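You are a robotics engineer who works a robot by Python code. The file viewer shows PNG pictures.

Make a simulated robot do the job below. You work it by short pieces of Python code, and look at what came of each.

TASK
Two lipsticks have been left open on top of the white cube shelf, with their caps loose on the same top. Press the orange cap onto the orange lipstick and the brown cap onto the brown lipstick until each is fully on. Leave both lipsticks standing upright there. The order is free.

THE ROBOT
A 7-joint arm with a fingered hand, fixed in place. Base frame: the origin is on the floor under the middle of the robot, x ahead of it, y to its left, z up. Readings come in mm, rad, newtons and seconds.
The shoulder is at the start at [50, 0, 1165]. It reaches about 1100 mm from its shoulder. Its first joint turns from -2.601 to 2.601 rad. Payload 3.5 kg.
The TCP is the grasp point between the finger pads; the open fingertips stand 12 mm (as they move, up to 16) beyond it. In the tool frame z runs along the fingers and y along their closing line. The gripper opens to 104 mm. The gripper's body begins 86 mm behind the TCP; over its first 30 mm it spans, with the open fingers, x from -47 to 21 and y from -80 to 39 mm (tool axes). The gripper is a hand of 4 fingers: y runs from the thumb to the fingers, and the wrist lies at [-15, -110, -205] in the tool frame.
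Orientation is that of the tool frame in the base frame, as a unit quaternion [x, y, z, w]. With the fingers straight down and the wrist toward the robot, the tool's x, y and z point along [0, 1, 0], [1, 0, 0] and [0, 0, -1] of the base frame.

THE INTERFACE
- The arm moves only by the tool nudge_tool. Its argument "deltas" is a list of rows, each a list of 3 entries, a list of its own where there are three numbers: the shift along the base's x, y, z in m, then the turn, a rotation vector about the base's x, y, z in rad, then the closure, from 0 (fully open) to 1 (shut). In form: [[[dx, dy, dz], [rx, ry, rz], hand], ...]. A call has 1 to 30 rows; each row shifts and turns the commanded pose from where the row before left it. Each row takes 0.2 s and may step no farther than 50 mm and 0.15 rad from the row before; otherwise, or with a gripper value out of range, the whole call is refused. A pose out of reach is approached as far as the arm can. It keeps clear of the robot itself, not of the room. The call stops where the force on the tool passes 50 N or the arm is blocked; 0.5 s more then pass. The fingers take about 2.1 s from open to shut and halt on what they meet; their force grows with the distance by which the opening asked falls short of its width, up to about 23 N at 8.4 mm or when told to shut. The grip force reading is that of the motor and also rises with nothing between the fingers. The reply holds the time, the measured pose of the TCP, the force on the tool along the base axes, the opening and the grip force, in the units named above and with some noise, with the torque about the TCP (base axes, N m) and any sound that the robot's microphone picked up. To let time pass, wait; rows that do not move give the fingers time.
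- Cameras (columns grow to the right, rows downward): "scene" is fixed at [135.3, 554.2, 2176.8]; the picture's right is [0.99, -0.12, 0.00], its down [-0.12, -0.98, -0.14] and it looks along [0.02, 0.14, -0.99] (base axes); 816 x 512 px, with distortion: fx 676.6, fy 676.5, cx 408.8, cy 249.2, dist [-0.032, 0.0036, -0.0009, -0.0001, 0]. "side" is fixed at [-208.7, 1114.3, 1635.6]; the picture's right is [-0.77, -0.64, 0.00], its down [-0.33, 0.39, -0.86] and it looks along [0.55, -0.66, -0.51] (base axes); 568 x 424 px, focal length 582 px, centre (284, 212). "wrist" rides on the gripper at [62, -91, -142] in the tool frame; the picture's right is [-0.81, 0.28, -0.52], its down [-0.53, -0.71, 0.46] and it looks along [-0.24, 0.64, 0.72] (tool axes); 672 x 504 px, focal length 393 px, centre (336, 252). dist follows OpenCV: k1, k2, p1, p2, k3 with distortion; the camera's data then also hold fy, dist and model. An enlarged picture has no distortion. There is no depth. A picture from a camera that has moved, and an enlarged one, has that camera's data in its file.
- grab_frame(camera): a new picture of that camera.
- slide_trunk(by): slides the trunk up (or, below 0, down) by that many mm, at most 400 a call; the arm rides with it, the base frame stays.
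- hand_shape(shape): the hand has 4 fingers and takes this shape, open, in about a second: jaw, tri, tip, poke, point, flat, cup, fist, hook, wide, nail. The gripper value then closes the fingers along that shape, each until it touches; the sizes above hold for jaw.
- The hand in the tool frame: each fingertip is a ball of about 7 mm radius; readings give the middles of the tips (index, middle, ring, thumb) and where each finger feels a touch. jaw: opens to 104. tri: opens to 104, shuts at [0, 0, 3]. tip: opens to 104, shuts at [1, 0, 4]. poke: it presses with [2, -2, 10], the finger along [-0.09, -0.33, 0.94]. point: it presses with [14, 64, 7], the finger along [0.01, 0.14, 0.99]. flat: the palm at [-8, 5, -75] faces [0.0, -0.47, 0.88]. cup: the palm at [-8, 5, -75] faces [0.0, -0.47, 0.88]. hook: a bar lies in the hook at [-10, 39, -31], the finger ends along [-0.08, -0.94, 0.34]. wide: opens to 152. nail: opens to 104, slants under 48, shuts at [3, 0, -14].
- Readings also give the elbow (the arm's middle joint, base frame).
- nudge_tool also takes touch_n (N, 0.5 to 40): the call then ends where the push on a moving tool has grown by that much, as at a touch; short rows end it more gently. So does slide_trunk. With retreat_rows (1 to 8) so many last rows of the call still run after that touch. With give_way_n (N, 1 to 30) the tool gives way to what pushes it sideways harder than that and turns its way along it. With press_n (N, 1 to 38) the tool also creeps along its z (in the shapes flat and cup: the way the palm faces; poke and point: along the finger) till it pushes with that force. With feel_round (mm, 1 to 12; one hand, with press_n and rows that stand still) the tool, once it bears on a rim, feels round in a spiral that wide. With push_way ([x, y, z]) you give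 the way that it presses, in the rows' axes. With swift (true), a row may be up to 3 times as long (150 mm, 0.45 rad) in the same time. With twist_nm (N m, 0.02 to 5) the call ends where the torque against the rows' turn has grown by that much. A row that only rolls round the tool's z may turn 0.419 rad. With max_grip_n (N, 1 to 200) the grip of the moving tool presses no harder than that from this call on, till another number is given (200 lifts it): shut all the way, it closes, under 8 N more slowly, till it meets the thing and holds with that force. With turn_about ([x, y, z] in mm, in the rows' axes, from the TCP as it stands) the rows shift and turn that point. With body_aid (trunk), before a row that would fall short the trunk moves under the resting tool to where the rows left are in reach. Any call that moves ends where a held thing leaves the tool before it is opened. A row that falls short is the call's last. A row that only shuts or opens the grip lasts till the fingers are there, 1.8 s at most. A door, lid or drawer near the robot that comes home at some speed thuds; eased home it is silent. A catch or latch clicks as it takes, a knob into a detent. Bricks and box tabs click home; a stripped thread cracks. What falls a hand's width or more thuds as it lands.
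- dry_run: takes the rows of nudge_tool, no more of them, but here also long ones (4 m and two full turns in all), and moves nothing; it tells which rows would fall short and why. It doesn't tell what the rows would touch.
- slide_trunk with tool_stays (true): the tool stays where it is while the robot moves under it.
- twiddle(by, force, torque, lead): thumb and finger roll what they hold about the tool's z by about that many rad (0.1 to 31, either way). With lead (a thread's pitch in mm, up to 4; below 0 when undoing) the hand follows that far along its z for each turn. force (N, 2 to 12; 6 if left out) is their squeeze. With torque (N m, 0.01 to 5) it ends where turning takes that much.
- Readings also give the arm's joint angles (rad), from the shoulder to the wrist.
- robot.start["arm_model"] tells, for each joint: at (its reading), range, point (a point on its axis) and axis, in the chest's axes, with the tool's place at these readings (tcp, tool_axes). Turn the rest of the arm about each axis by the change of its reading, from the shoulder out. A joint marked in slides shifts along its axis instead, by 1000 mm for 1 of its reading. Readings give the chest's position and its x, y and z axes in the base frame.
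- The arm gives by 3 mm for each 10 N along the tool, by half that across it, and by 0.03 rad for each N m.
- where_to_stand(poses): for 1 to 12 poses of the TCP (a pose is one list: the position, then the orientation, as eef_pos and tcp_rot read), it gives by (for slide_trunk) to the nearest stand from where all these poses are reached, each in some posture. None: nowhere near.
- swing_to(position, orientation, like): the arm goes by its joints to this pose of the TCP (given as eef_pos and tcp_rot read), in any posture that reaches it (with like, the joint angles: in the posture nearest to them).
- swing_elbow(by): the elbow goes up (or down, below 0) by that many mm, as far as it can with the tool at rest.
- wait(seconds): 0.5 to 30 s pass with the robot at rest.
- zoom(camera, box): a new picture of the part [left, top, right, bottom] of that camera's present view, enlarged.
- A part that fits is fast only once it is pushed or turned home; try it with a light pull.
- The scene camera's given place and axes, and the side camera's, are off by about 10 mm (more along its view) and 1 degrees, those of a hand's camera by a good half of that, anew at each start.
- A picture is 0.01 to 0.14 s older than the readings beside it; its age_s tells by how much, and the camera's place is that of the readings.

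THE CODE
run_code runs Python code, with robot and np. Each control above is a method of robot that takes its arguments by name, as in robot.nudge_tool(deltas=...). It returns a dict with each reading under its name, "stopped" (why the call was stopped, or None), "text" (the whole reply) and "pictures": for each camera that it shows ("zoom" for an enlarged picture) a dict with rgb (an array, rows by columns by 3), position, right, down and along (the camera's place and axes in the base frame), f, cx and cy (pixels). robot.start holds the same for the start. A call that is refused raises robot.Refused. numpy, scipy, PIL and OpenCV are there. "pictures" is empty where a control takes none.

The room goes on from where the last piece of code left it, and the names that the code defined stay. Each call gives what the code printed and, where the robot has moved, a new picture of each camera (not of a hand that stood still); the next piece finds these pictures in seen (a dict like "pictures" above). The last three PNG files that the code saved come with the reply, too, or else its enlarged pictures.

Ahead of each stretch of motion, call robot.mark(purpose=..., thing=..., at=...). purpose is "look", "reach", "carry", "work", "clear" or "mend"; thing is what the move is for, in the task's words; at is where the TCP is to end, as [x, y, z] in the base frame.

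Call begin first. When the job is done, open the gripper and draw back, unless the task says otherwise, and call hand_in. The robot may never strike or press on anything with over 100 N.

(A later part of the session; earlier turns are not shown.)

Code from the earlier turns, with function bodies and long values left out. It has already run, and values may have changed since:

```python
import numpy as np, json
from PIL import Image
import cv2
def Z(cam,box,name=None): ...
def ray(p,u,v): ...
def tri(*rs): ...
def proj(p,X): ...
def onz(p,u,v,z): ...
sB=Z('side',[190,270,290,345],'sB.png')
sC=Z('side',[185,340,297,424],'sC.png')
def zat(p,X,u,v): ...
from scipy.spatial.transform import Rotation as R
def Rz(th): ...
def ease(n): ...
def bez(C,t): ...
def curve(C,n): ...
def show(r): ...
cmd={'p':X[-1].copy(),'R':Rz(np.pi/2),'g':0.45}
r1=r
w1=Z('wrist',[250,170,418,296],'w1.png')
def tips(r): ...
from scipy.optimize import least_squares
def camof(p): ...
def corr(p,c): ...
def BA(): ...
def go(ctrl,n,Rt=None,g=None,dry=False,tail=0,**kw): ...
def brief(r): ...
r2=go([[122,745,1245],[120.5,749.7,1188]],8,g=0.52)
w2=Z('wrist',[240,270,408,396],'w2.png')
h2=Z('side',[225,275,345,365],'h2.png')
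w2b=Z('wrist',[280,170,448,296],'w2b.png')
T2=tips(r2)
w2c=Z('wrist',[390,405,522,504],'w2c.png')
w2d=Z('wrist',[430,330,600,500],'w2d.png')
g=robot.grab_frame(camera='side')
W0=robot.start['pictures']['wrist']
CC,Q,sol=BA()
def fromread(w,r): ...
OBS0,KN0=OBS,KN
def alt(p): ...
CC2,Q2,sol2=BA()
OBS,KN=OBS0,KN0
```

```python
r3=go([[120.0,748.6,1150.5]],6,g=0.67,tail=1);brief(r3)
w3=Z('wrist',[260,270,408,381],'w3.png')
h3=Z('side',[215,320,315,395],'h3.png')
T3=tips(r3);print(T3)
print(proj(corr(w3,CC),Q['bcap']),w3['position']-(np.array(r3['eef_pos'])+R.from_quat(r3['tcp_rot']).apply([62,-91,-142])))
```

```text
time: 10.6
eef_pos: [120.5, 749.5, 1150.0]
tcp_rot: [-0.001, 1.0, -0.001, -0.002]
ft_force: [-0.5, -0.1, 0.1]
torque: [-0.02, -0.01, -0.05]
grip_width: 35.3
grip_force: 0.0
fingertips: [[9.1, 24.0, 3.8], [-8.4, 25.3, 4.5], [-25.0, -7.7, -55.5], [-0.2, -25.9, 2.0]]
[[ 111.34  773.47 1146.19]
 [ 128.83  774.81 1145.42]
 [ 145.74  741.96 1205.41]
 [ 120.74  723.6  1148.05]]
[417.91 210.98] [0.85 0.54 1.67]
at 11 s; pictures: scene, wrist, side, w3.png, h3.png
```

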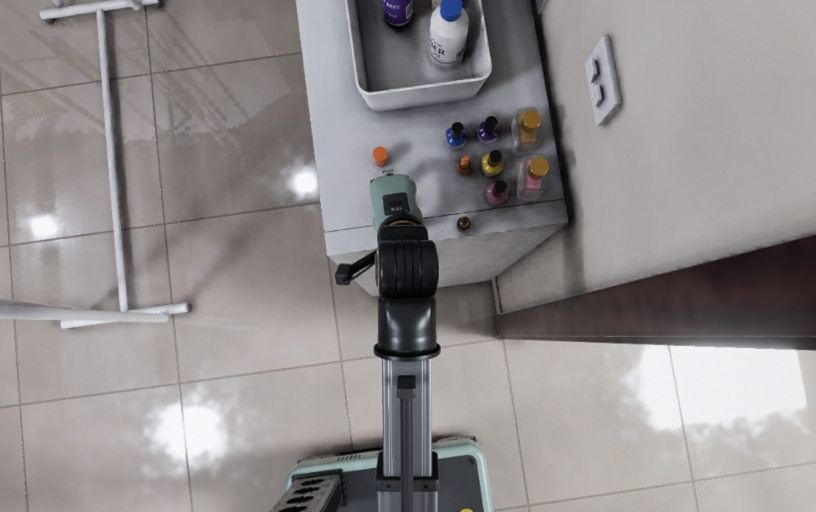

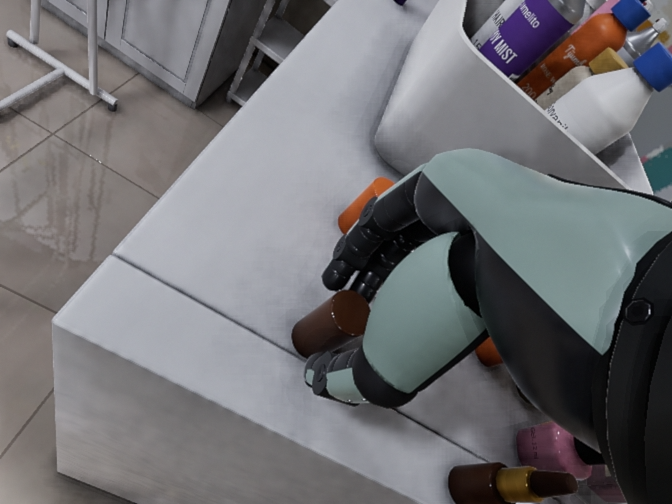

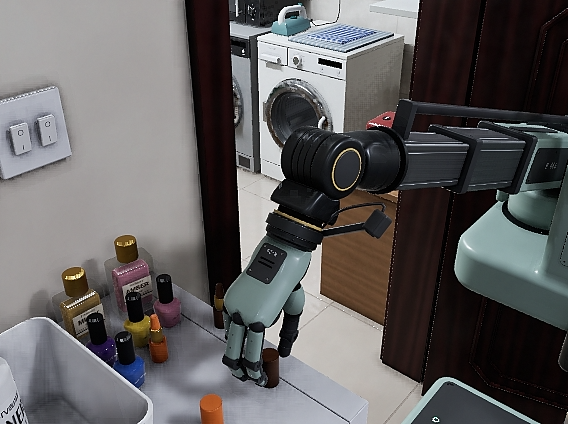

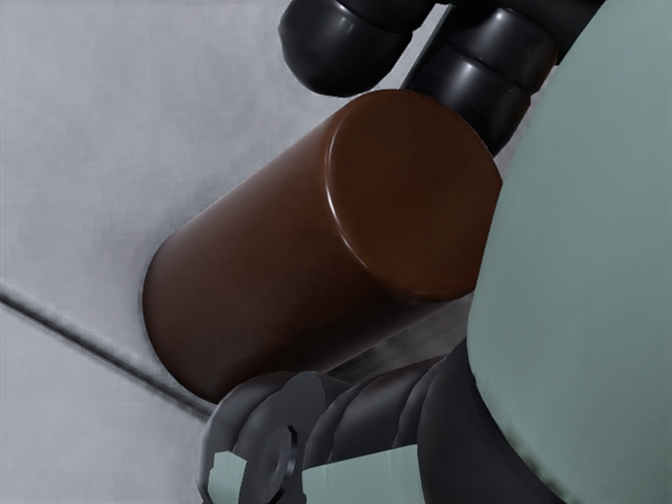

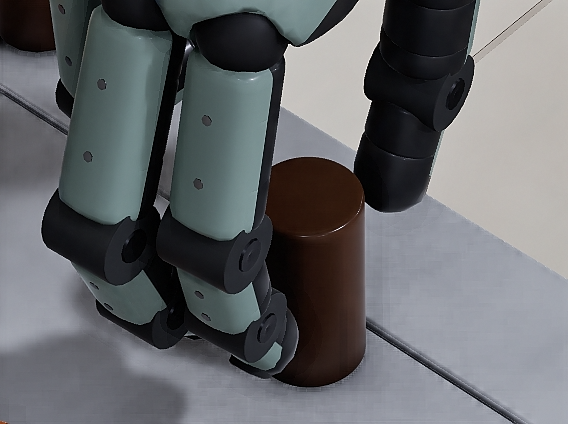

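```python
print(proj(corr(fromread(w3,r3),CC2),Q2['bcap']))
for t in T3: print(t,proj(corr(h3,CC2),t),proj(corr(fromread(w3,r3),CC2),t),proj(corr(w3,CC),t))
w3c=Z('wrist',[440,400,580,504],'w3c.png')
print(proj(corr(fromread(w3c,r3),CC2),Q2['btip']),proj(corr(w3c,CC),Q['btip']))
```

```text
[417.64 192.52]
[ 111.34  773.47 1146.19] [261.99 335.94] [338.91  36.38] [339.67  46.46]
[ 128.83  774.81 1145.42] [193.37 299.55] [458.73 107.07] [459.98 117.28]
[ 145.74  741.96 1205.41] [236.79 -48.9 ] [923.47 241.1 ] [925.49 263.5 ]
[ 120.74  723.6  1148.05] [389.95 171.03] [283.58 462.81] [281.49 478.35]
[648.03 405.33] [645.   431.46]
at 11 s; pictures: w3c.png
```

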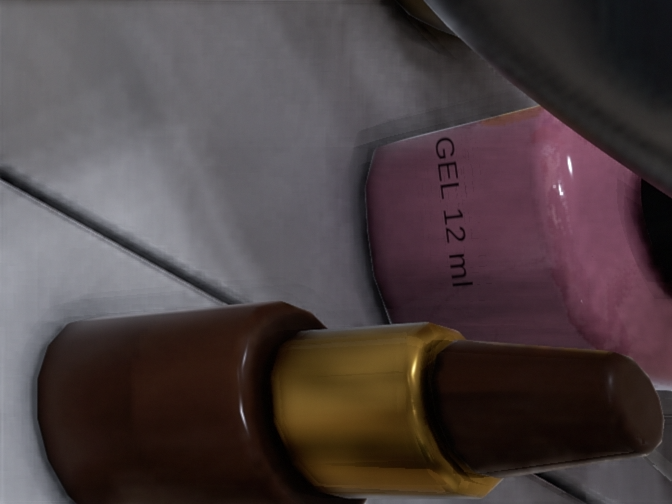

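```python
OBS=[(n,alt(p),u,v,s) for n,p,u,v,s in OBS0];KN=[(n,alt(p),u,v,s) for n,p,u,v,s in KN0]
OBS+=[('bcap',fromread(w3,r3),420,195.5,4),('btip',fromread(w3c,r3),637,402,6)]
KN+=[(T3[3],h3,393,175,4),(T3[0],fromread(w3,r3),339,37,8)]
CC,Q,sol=BA()
Z0=[[0,0,0],[0,0,0]]
r4=robot.nudge_tool(deltas=[Z0+[g] for g in (0.71,0.75,0.79,1.0,1.0)],max_grip_n=14);cmd['g']=1.0;brief(r4)
w4=Z('wrist',[260,270,408,381],'w4.png')
h4=Z('side',[215,320,315,395],'h4.png')
```

```text
cost 21.324195068509223 49
[[  3.68  -3.09  -0.75   0.45  -8.56  -6.67]
 [ -1.55   2.88  -1.97  -7.38  -5.3   11.71]
 [ -0.28  -0.84 -14.05   2.08   2.     1.22]]
amber [ 344.72  771.87 1231.14] [1.68 1.25 2.18]
bcap [ 120.24  750.12 1160.95] [0.48 0.5  0.71]
blue [ 241.29  856.92 1190.53] [1.13 1.02 0.95]
btip [ 233.76  717.6  1186.02] [0.95 0.66 0.82]
musk [ 349.04  846.43 1219.16] [1.77 1.43 2.12]
ocap [ 119.86  840.84 1160.96] [0.68 0.83 0.75]
otip [ 247.96  810.13 1185.97] [1.07 0.87 0.85]
pink [ 292.28  758.63 1190.57] [1.33 0.95 0.97]
purple [ 293.24  858.98 1190.55] [1.46 1.28 0.99]
yellow [ 291.79  805.92 1190.55] [1.38 1.12 0.99]
time: 13.4
eef_pos: [120.4, 749.5, 1149.8]
tcp_rot: [-0.001, 1.0, -0.001, -0.002]
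ft_force: [-0.3, -0.2, 0.4]
mean force: [0.02, 0.1, -0.05]
torque: [0.02, -0.04, 0.01]
grip_width: 14.1
grip_force: 13.8
fingertips: [[9.7, 14.0, 4.0], [-9.0, 13.8, 3.6], [-25.4, -6.1, -62.7], [-0.4, -14.8, 2.8]]
touch: [[6.4, 10.3, 3.7], [-6.5, 10.2, 4.8], -, [0.3, -9.5, 3.2]]
at 13 s; pictures: scene, wrist, side, w4.png, h4.png
```

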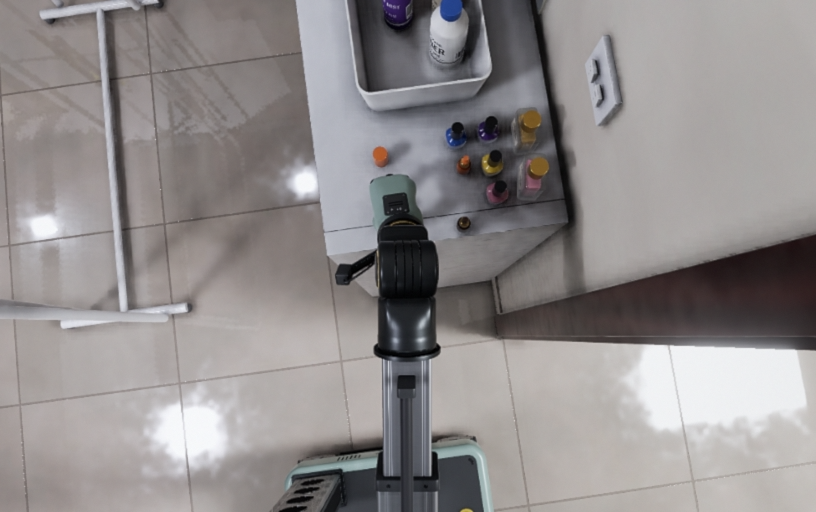

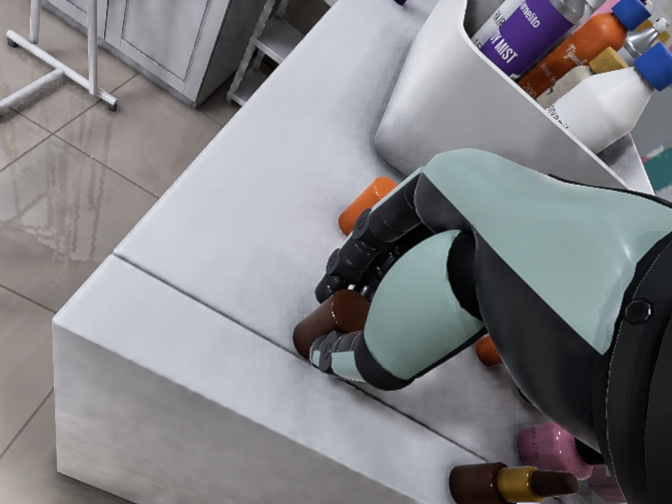

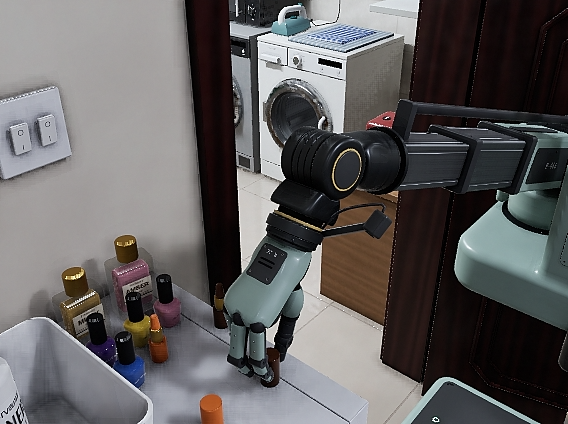

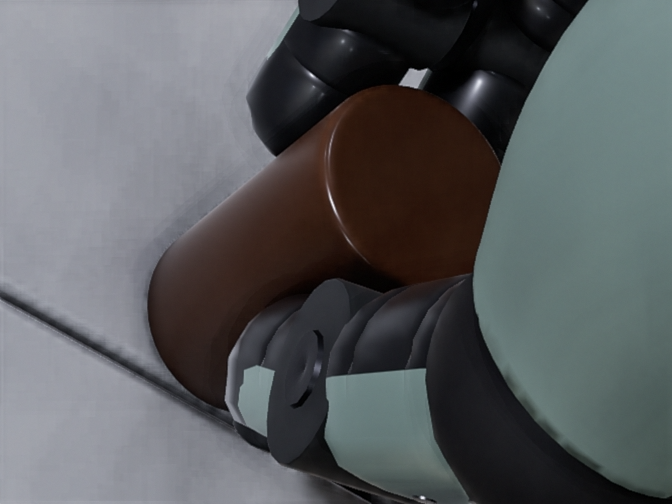

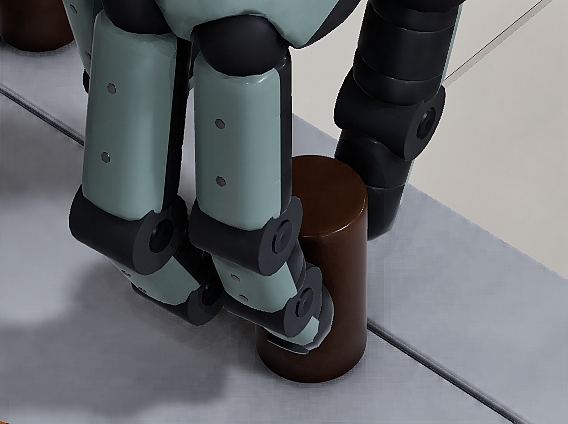

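```python
robot.mark(purpose='carry',thing='brown cap',at=[233.8,716.5,1180])
r5=go([[120,748.6,1235],[170,735,1255],[233.6,716.3,1250],[233.6,716.3,1227]],12,tail=2);brief(r5)
w5=Z('wrist',[240,285,380,390],'w5.png')
h5=Z('side',[160,235,290,333],'h5.png')
```

```text
time: 16.4
eef_pos: [234.0, 715.2, 1228.2]
tcp_rot: [-0.001, 1.0, -0.001, -0.003]
ft_force: [0.3, -0.8, 0.0]
mean force: [0.19, 0.09, 0.01]
torque: [0.01, -0.04, 0.02]
grip_width: 14.1
grip_force: 13.8
fingertips: [[9.7, 14.0, 4.0], [-9.0, 13.8, 3.6], [-25.2, -5.0, -65.7], [-0.4, -14.8, 2.8]]
touch: [[8.0, 10.2, 3.5], [-7.1, 10.5, 3.1], -, [0.0, -9.9, 2.8]]
at 16 s; pictures: scene, wrist, side, w5.png, h5.png
```

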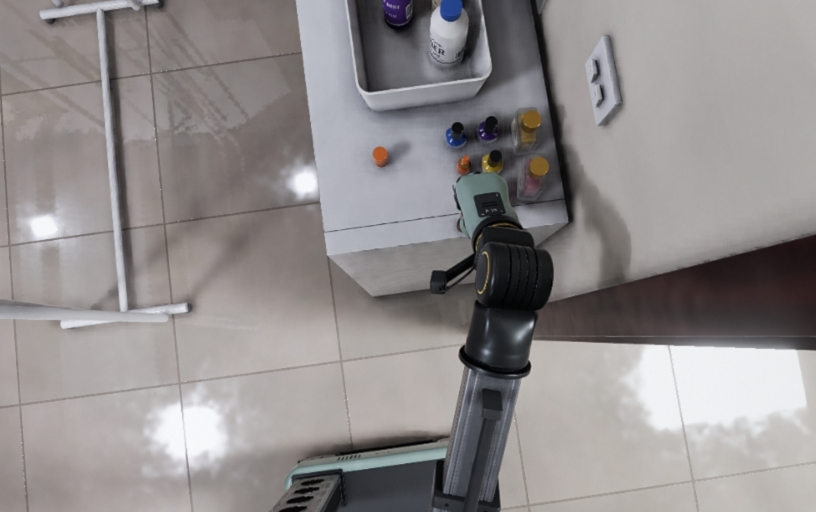

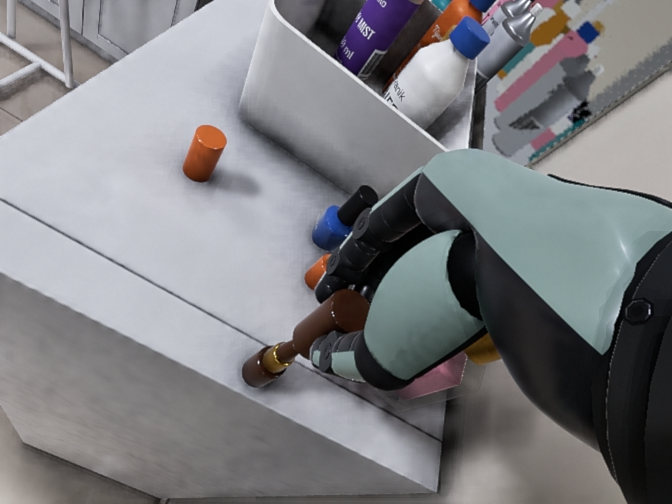

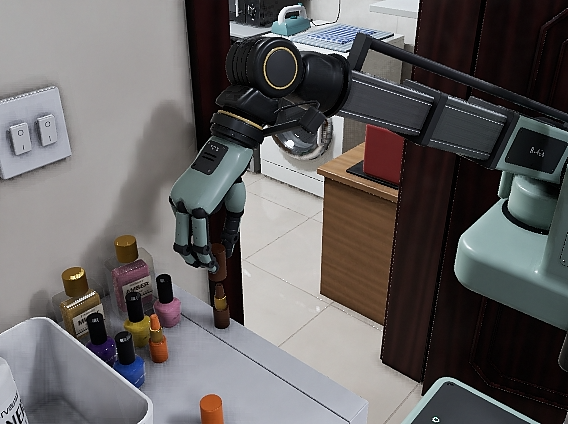

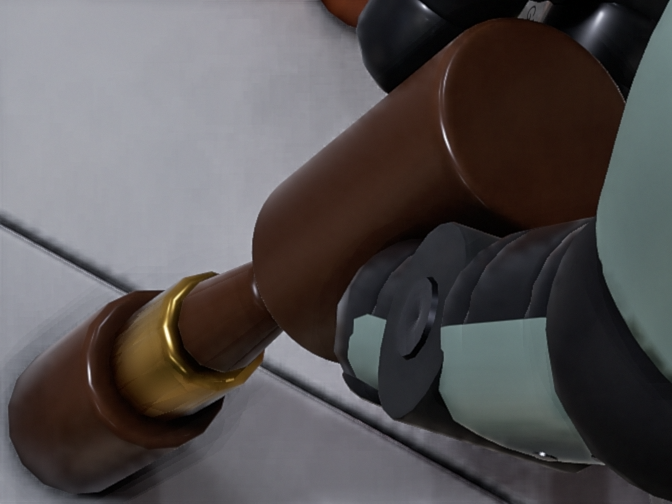

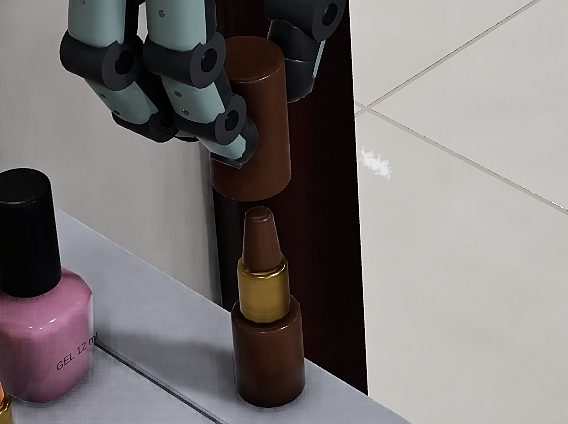

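```python
from scipy.ndimage import map_coordinates, gaussian_filter
def projN(p,X):
    d=np.atleast_2d(X)-p['position'];z=d@p['along']
    return np.c_[p['cx']+p['f']*(d@p['right'])/z,p['cy']+p['f']*(d@p['down'])/z]
def outline(p,B,a,rad,h0,h1,parts,n=24):
    # silhouette parts: L,R lines, b bottom arc (towards camera), t top arc (far side)
    a=a/np.linalg.norm(a);v=p['position']-B;v=v-a*(v@a);D=np.linalg.norm(v);e1=v/D;e2=np.cross(a,e1)
    ph=np.arccos(rad/D);out={}
    hs=np.linspace(h0+1.5,h1-1.5,n)
    for k,sg in(('R',1),('L',-1)):
        if k in parts: out[k]=projN(p,B+hs[:,None]*a+rad*(np.cos(ph)*e1+sg*np.sin(ph)*e2))
    if 'b' in parts:
        t=np.linspace(-ph,ph,n)*.92;out['b']=projN(p,B+h0*a+rad*(np.cos(t)[:,None]*e1+np.sin(t)[:,None]*e2))
    if 't' in parts:
        t=np.pi+np.linspace(-1,1,n)*(np.pi-ph)*.92;out['t']=projN(p,B+h1*a+rad*(np.cos(t)[:,None]*e1+np.sin(t)[:,None]*e2))
    return out
def edges(img,pts,w=6):
    t=np.gradient(pts,axis=0);t/=np.linalg.norm(t,axis=1)[:,None];nrm=np.c_[-t[:,1],t[:,0]]
    s=np.arange(-w,w+.01,.25);E=[];S=[]
    for q,nn,tt in zip(pts,nrm,t):
        pr=0
        for o in(-1.5,0,1.5):
            c=q+o*tt+s[:,None]*nn-0.5
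            pr=pr+np.stack([map_coordinates(img[...,k],[c[:,1],c[:,0]],order=1,mode='nearest') for k in range(3)],1)/3
        g=np.linalg.norm(np.gradient(pr,axis=0),axis=1)*4;i=np.argmax(g[1:-1])+1
        E.append(q+s[i]*nn);S.append(g[i])
    return np.array(E),nrm,np.array(S)
def prep(p): return gaussian_filter(np.sqrt(p['rgb'].astype(float))*16,[.8,.8,0])
def fit(x0,items,prior=None,ws=(8,5,3),name=None,thr=2.0):
    # items: list of (pic, fn(x)->(B,a,rad,h0,h1), {part:(lo,hi)})
    x=np.array(x0,float);imgs={id(it[0]):prep(it[0]) for it in items}
    def pts(x):
        o=[]
        for p,fn,parts in items:
            d=outline(p,*fn(x),''.join(parts))
            for k,(lo,hi) in parts.items(): o.append((p,d[k][int(lo*24):int(np.ceil(hi*24))]))
        return o
    for w in ws:
        Es=[edges(imgs[id(p)],q,w) for p,q in pts(x)]
        def res(x):
            o=[((q-E)*N).sum(1)*(S>thr)/1.5 for (p,q),(E,N,S) in zip(pts(x),Es)]
            if prior: o.append(prior(x))
            return np.concatenate(o)
        s=least_squares(res,x,loss='soft_l1',f_scale=0.7);x=s.x
    if name:
        ims={}
        for (p,q),(E,N,S) in zip(pts(x),Es):
            im=ims.setdefault(id(p),cv2.resize((np.power(p['rgb']/255.,.7)*255).astype(np.uint8),None,fx=1.5,fy=1.5))
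            for a,b,c in zip(q,E,S):
                cv2.circle(im,(int(a[0]*1.5),int(a[1]*1.5)),1,(0,255,0),-1)
                if c>thr: im[int(np.clip(b[1]*1.5,0,im.shape[0]-1)),int(np.clip(b[0]*1.5,0,im.shape[1]-1))]=(255,0,0)
        L=list(ims.values());H=max(i.shape[0] for i in L)
        Image.fromarray(np.hstack([np.pad(i,((0,H-i.shape[0]),(0,0),(0,0))) for i in L])).save(name)
    print('rms px',np.sqrt(np.mean(s.fun**2))*1.5)
    return x
def cw(w,r): return corr(fromread(w,r),CC)
UP=np.array([0,0,1.]);A=(0,1)
cs=corr(sC,CC);cw2=cw(w2,r2);cw3=cw(w3,r3)
f=lambda x:(x[:3],UP,x[3],0,x[4])
xc=fit([120.2,750.1,1116.5,11.4,44.5],[(cs,f,dict(L=A,R=A,b=A,t=A)),(cw2,f,dict(L=A,R=(0,1),b=A,t=A))],name='fit0.png');print('standing cap',xc)
cB=corr(sB,CC)
ch5=corr(h5,CC);cw5=cw(w5,r5)
f1_=lambda x:(x[:3],UP,x[3],0,29);f2_=lambda x:(x[:3],UP,x[4],32,46)
xl=fit([233.8,717.6,1116.5,10.3,7.5],[(ch5,f1_,dict(L=A,R=A,b=A)),(ch5,f2_,dict(L=A,R=A)),(cw5,f1_,dict(L=A,R=A,b=A)),(cw5,f2_,dict(L=(.4,1),R=(.4,1)))],ws=(12,6,3),name='fit1.png');print('lipstick',xl)
ax=lambda x:np.array([x[3]/1000,x[4]/1000,1])
fc=lambda x:(x[:3],ax(x),xc[3],0,xc[4])
xh=fit([233.8,715.8,1195,0,0],[(ch5,fc,dict(R=A,b=A,t=(0,.6))),(cw5,fc,dict(L=A,b=(0,.75),t=(.3,1)))],ws=(10,5,3),name='fit2.png');print('held cap',xh)
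```

```text
rms px 0.8106773739728178
standing cap [ 119.98  750.3  1119.68   11.46   41.52]
rms px 1.5764982457067584
lipstick [ 233.91  717.11 1118.66   10.42    7.48]
rms px 1.5453889948429493
held cap [ 234.74  715.49 1196.48   -3.47   75.52]
at 16 s; pictures: fit0.png, fit1.png, fit2.png
```

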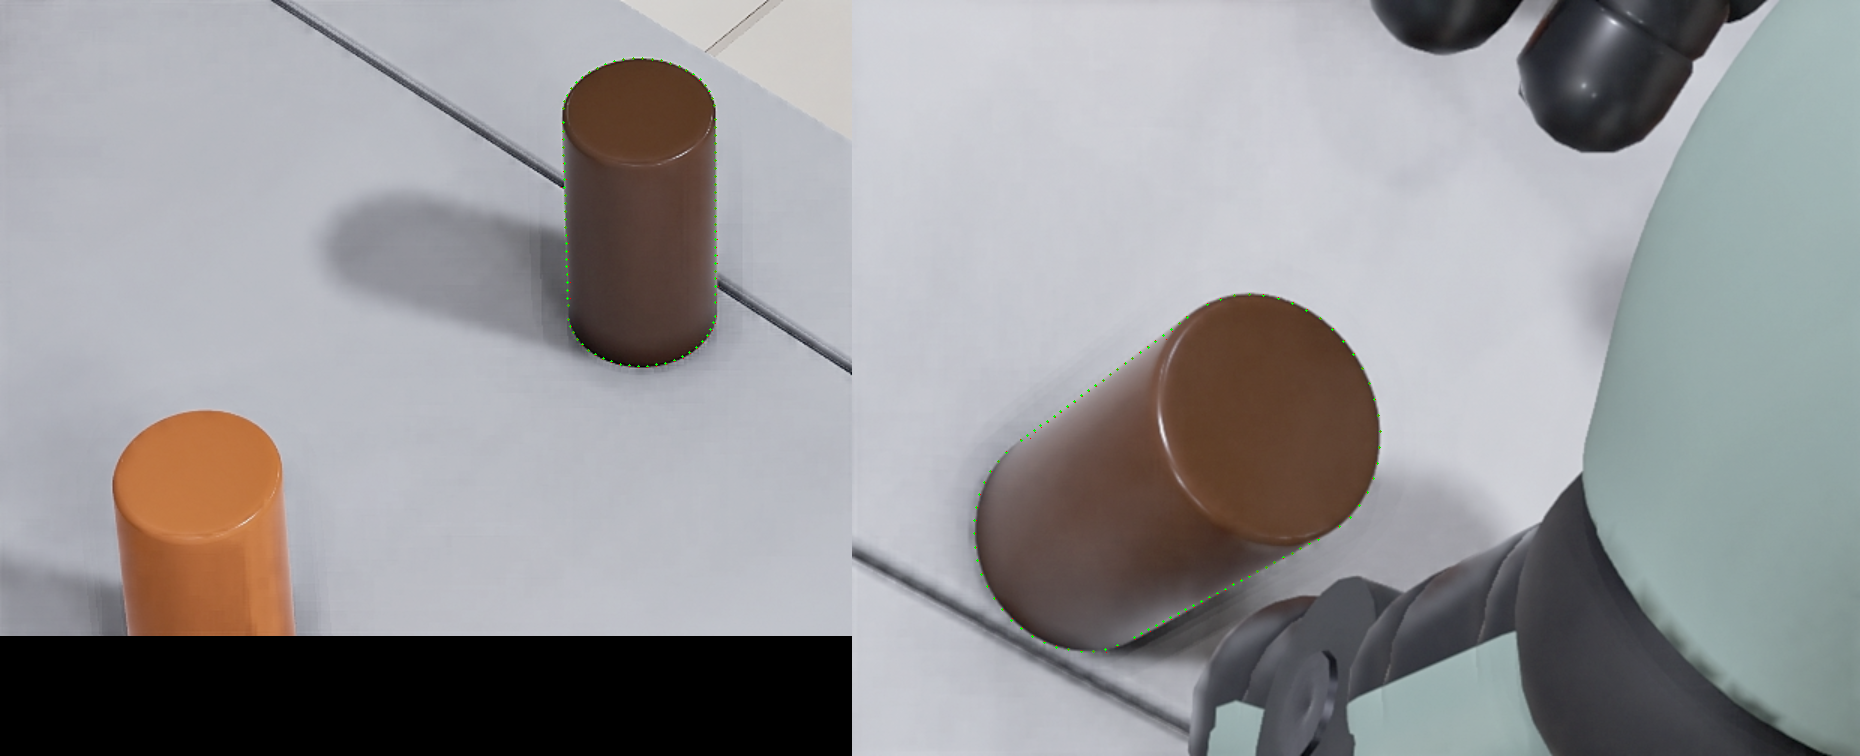

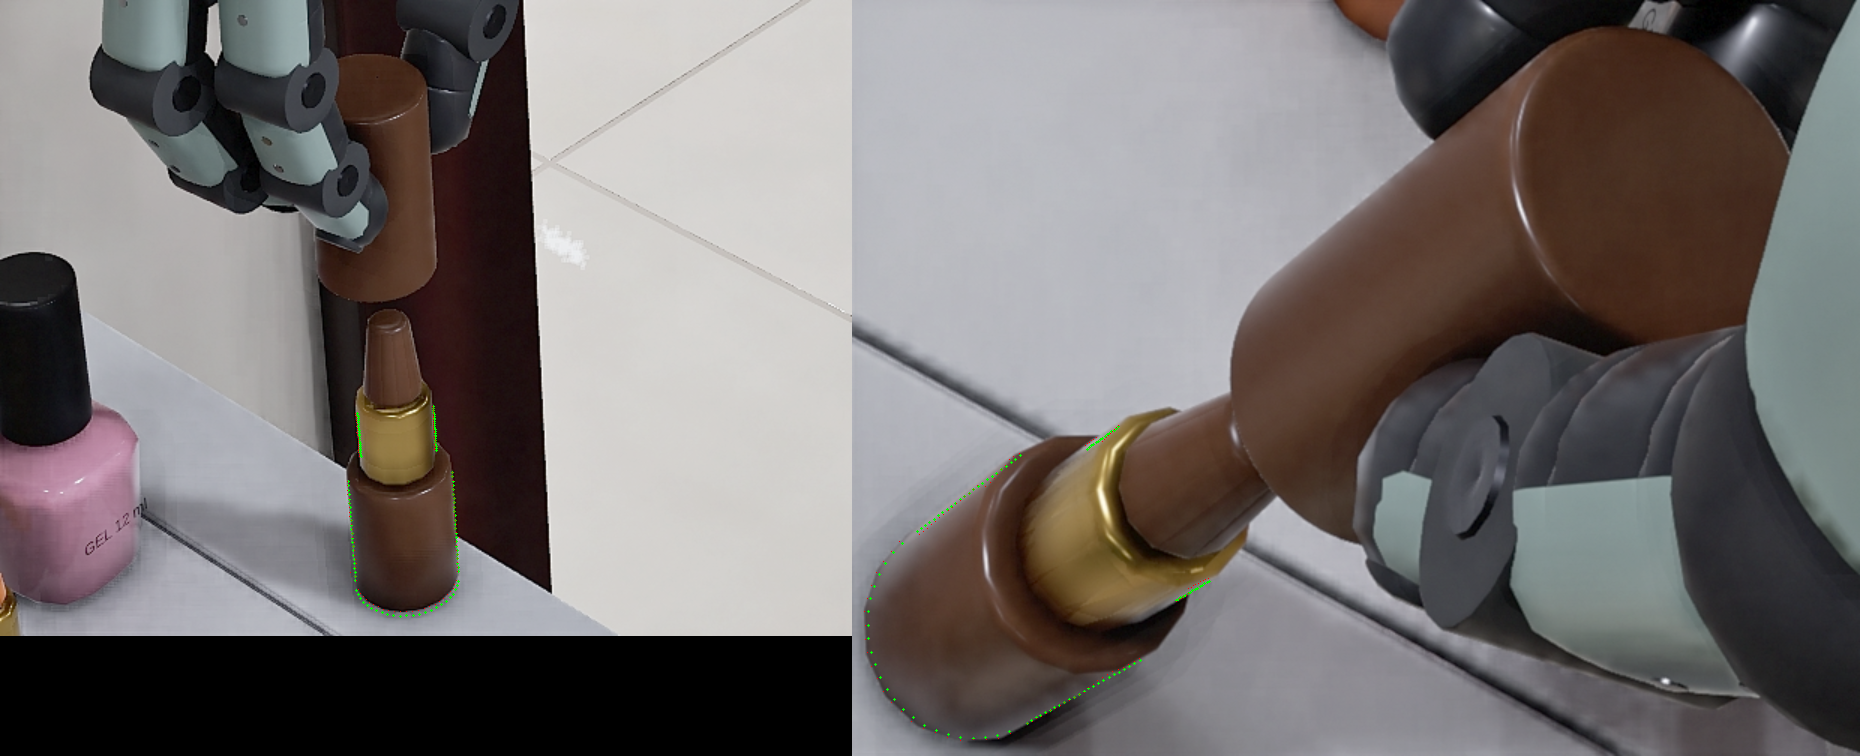

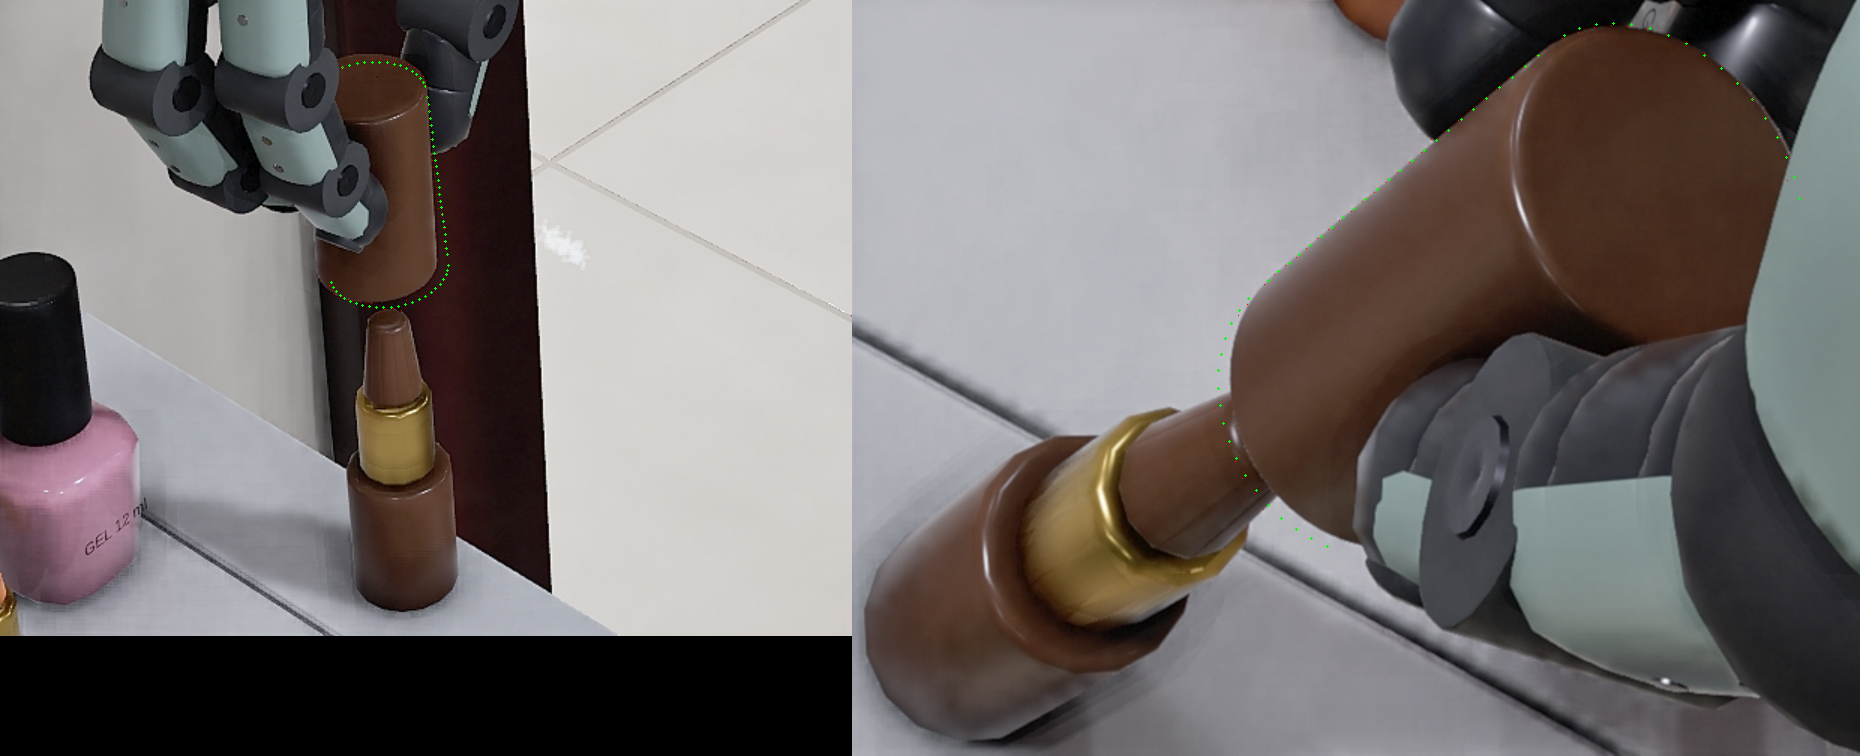

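```python
xh=fit([234.6,716.6,1198.3,-20,0],[(ch5,fc,dict(R=A,b=A,t=(0,.6))),(cw5,fc,dict(L=A,b=(0,.85),t=(.3,1)))],ws=(6,4,3),name='fit2.png');print('held cap',xh)
ch4=corr(h4,CC);cw4=cw(w4,r4)
x4=fit([120.8,750.6,1120,-20,0],[(ch4,fc,dict(R=A,b=A,t=(0,.6))),(cw4,fc,dict(L=A,b=(0,.85),t=(.3,1)))],ws=(6,4,3),name='fit0.png');print('gripped cap',x4)
print(xh[:3]-r5['eef_pos'],x4[:3]-r4['eef_pos'])
xl=fit([233.9,717.1,1119.5,10.3,7.5],[(ch5,f1_,dict(L=(.1,1),R=(.1,1))),(ch5,f2_,dict(L=A,R=A)),(cw5,f1_,dict(L=(.1,1),R=(.1,1))),(cw5,f2_,dict(L=(.4,1),R=(.4,1)))],prior=lambda x:np.array([(x[2]-1119.5)*10]),ws=(4,3),name='fit1.png');print('lipstick',xl)
```

```text
rms px 1.8358621037058147
held cap [ 235.29  716.61 1196.85  -22.79   34.51]
rms px 1.0401797606557914
gripped cap [ 120.68  749.66 1120.22  -33.87    9.96]
[  1.29   1.41 -31.35] [  0.28   0.16 -29.58]
rms px 1.1505684541155505
lipstick [ 233.93  717.28 1119.5    10.38    7.47]
at 16 s; pictures: fit2.png, fit0.png, fit1.png
```

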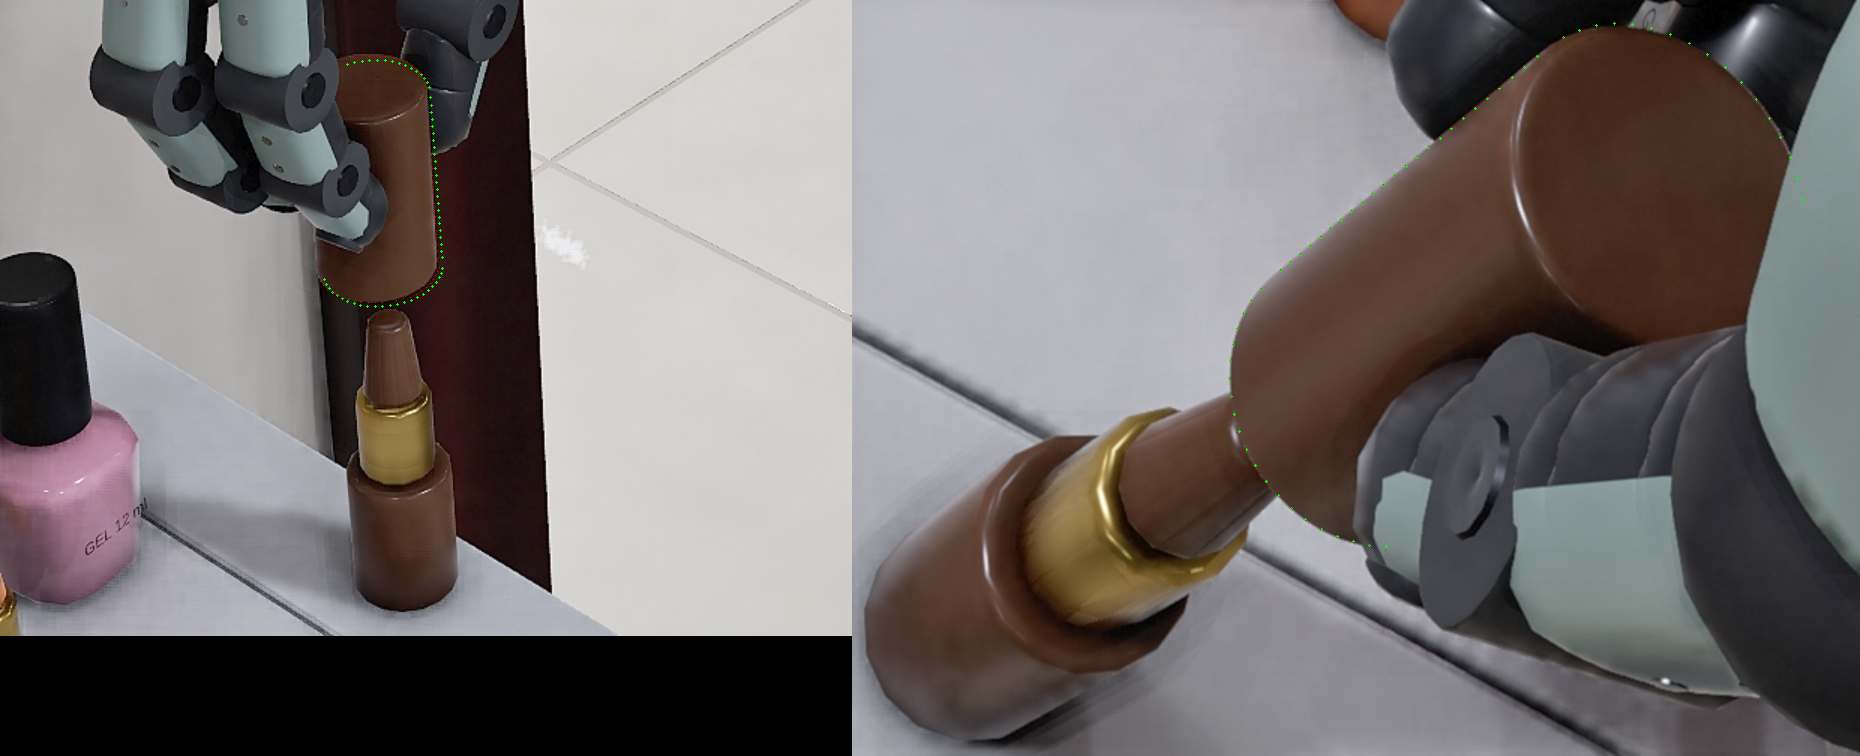

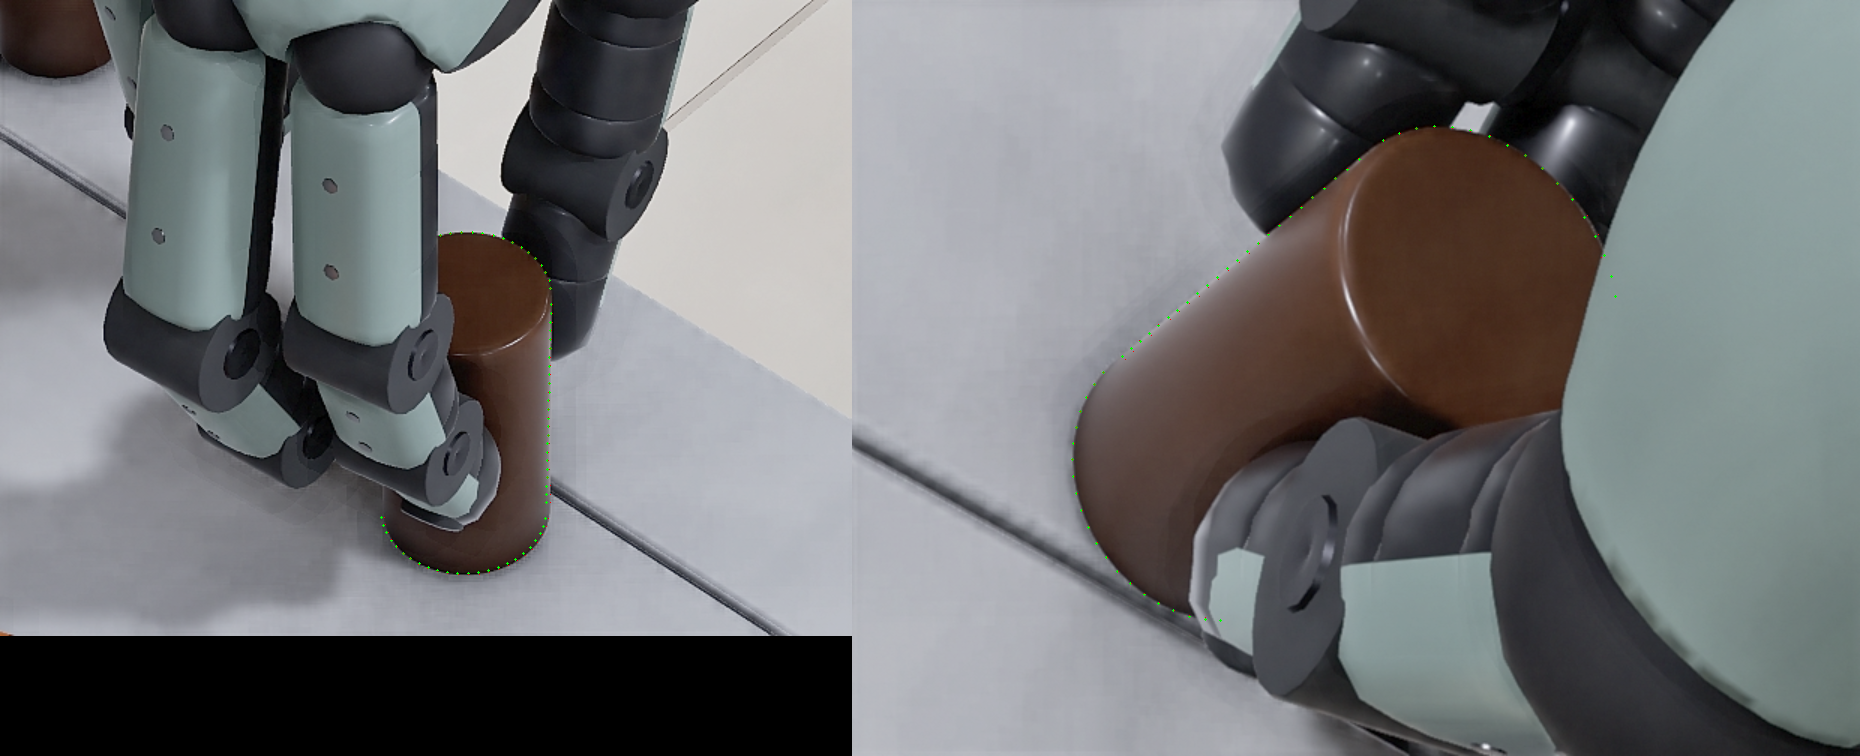

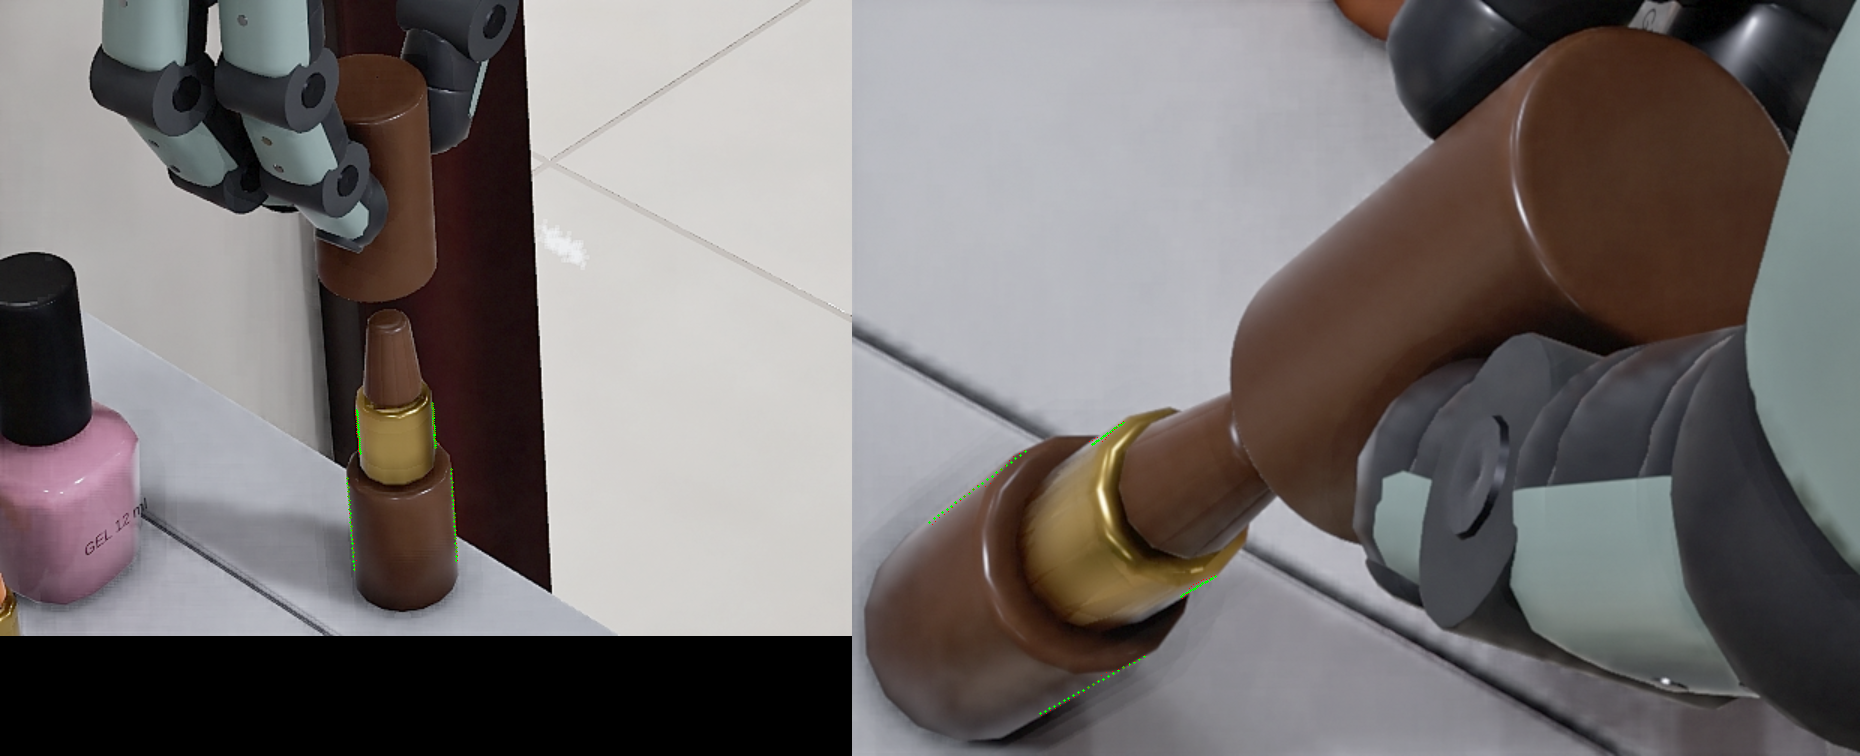

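```python
def lat(p,X):
    d=np.array(X[:2])-p['position'][:2];d/=np.linalg.norm(d);return d,np.array([d[1],-d[0]])
def capfit(p,B0,t0,parts,name=None,ws=(8,5,3)):
    d,l=lat(p,B0);B0=np.array(B0,float);t0=np.array(t0,float)
    pr=lambda x:np.array([((x[:2]-B0[:2])@d)/1.0,((x[3:5]-t0)@d)/15])
    return fit(np.r_[B0,t0],[(p,fc,parts)],prior=pr,ws=ws,name=name)
def lipfit(p,L0,p1,p2,name=None,ws=(6,4,3)):
    d,l=lat(p,L0);L0=np.array(L0,float)
    it=[(p,f1_,p1)]+([(p,f2_,p2)] if p2 else [])
    return fit(np.r_[L0,10.38,7.47],it,prior=lambda x:np.array([(x[2]-L0[2])*10,((x[:2]-L0[:2])@d)*3,(x[3]-10.38)*5,(x[4]-7.47)*5]),ws=ws,name=name)
def rel(ps,cs_,ls_):
    M=np.array([lat(p,l)[1] for p,l in zip(ps,ls_)])
    o=np.array([(c[:2]-l[:2])@m for c,l,m in zip(cs_,ls_,M)]);t=np.array([c[3:5]@m for c,m in zip(cs_,M)])
    print('lateral',o,t);return np.linalg.solve(M,o),np.linalg.solve(M,t)
c_s=capfit(ch5,[235.8,717.5,1198],[-27,24],dict(R=A,b=A,t=(0,.6)),'fit0.png')
c_w=capfit(cw5,[235,716,1198],[-27,24],dict(L=A,b=(0,.85),t=(.3,.9)),'fit1.png')
l_s=lipfit(ch5,[233.9,717.3,1119.5],dict(L=(.1,1),R=(.1,1)),dict(L=A,R=A))
l_w=lipfit(cw5,[233.9,717.3,1119.5],dict(L=(.1,1),R=(.1,1)),dict(L=(.4,1),R=(.4,1)))
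print(c_s,c_w,l_s,l_w)
off,tilt=rel([ch5,cw5],[c_s,c_w],[l_s,l_w]);print(off,tilt)
print(w5['position']-fromread(w5,r5)['position'],w4['position']-fromread(w4,r4)['position'])
```

```text
rms px 0.5119700516291212
rms px 0.7495845134528615
rms px 0.5877777774264776
rms px 1.5408940928952983
[ 235.37  717.99 1198.63  -22.42   17.1 ] [ 234.82  715.84 1198.48  -32.91   13.93] [ 233.91  717.31 1119.5    10.4     7.57] [ 233.93  717.3  1119.5    10.37    7.39]
lateral [-1.47  1.53] [  2.06 -35.23]
[1.96 0.23] [-27.82  21.88]
[2.46 0.24 0.75] [0.85 0.54 1.67]
at 16 s; pictures: fit0.png, fit1.png
```

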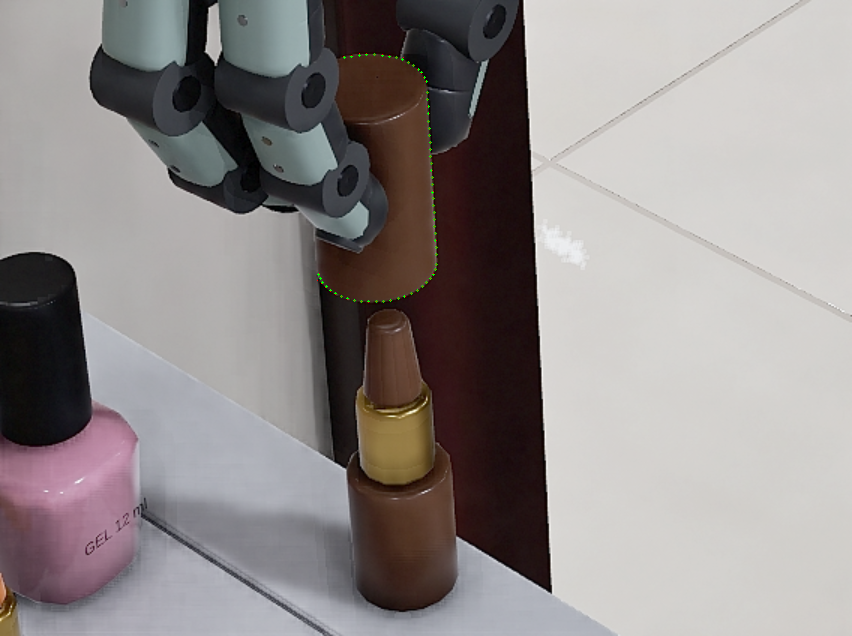

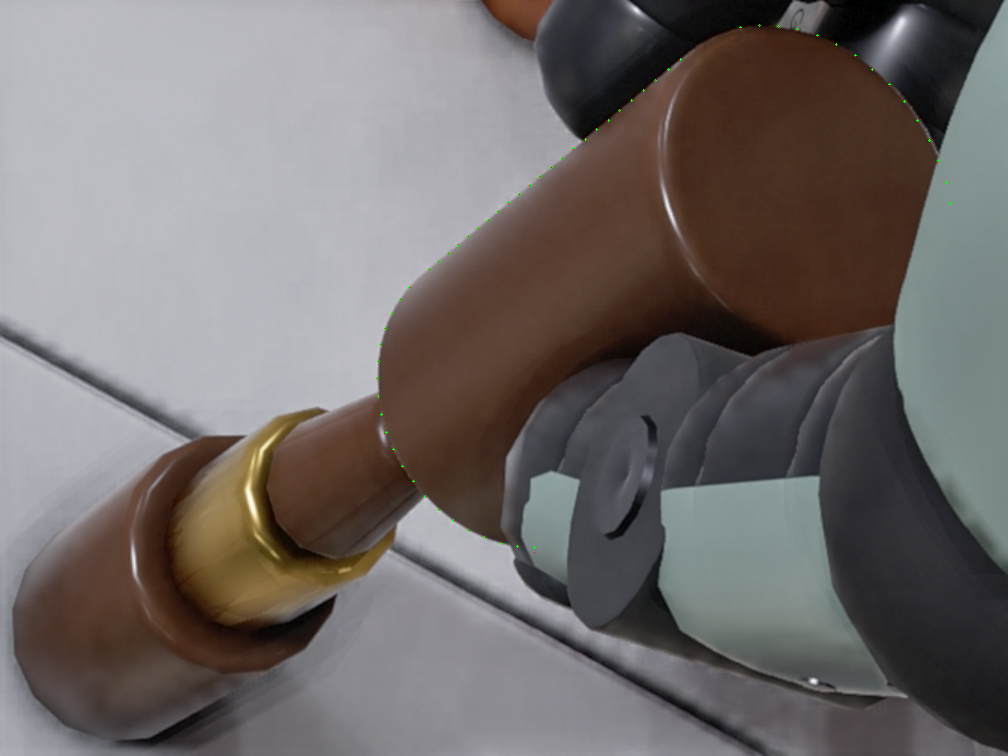

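```python
def correct(off,tilt,dz,n,arm=30,**kw):
    w=np.array([tilt[1],-tilt[0],0])/1000
    sh=-np.r_[off,0]-np.cross(w,[0,0,-arm])
    p=cmd['p']+sh
    return go([p+[0,0,dz*0.15],p+[0,0,dz*0.3],p+[0,0,dz]],n,Rt=R.from_rotvec(w)*cmd['R'],**kw)
r6=correct(off,tilt,-20,6,tail=2);brief(r6);print(cmd['p'])
w6=Z('wrist',[240,285,380,390],'w6.png')
h6=Z('side',[160,240,290,338],'h6.png')
```

```text
time: 18.1
eef_pos: [233.4, 716.3, 1206.7]
tcp_rot: [-0.001, 1.0, 0.01, -0.013]
ft_force: [-0.1, 0.0, 0.8]
mean force: [0.05, 0.25, -0.78]
torque: [0.01, 0.0, 0.0]
grip_width: 14.1
grip_force: 13.5
fingertips: [[9.7, 14.0, 4.0], [-9.0, 13.8, 3.6], [-25.2, -5.0, -65.7], [-0.4, -14.8, 2.8]]
touch: [[7.8, 10.3, 3.6], [-7.2, 10.5, 3.4], -, [0.3, -10.1, 3.0]]
[ 232.47  715.41 1207.  ]
at 18 s; pictures: scene, wrist, side, w6.png, h6.png
```

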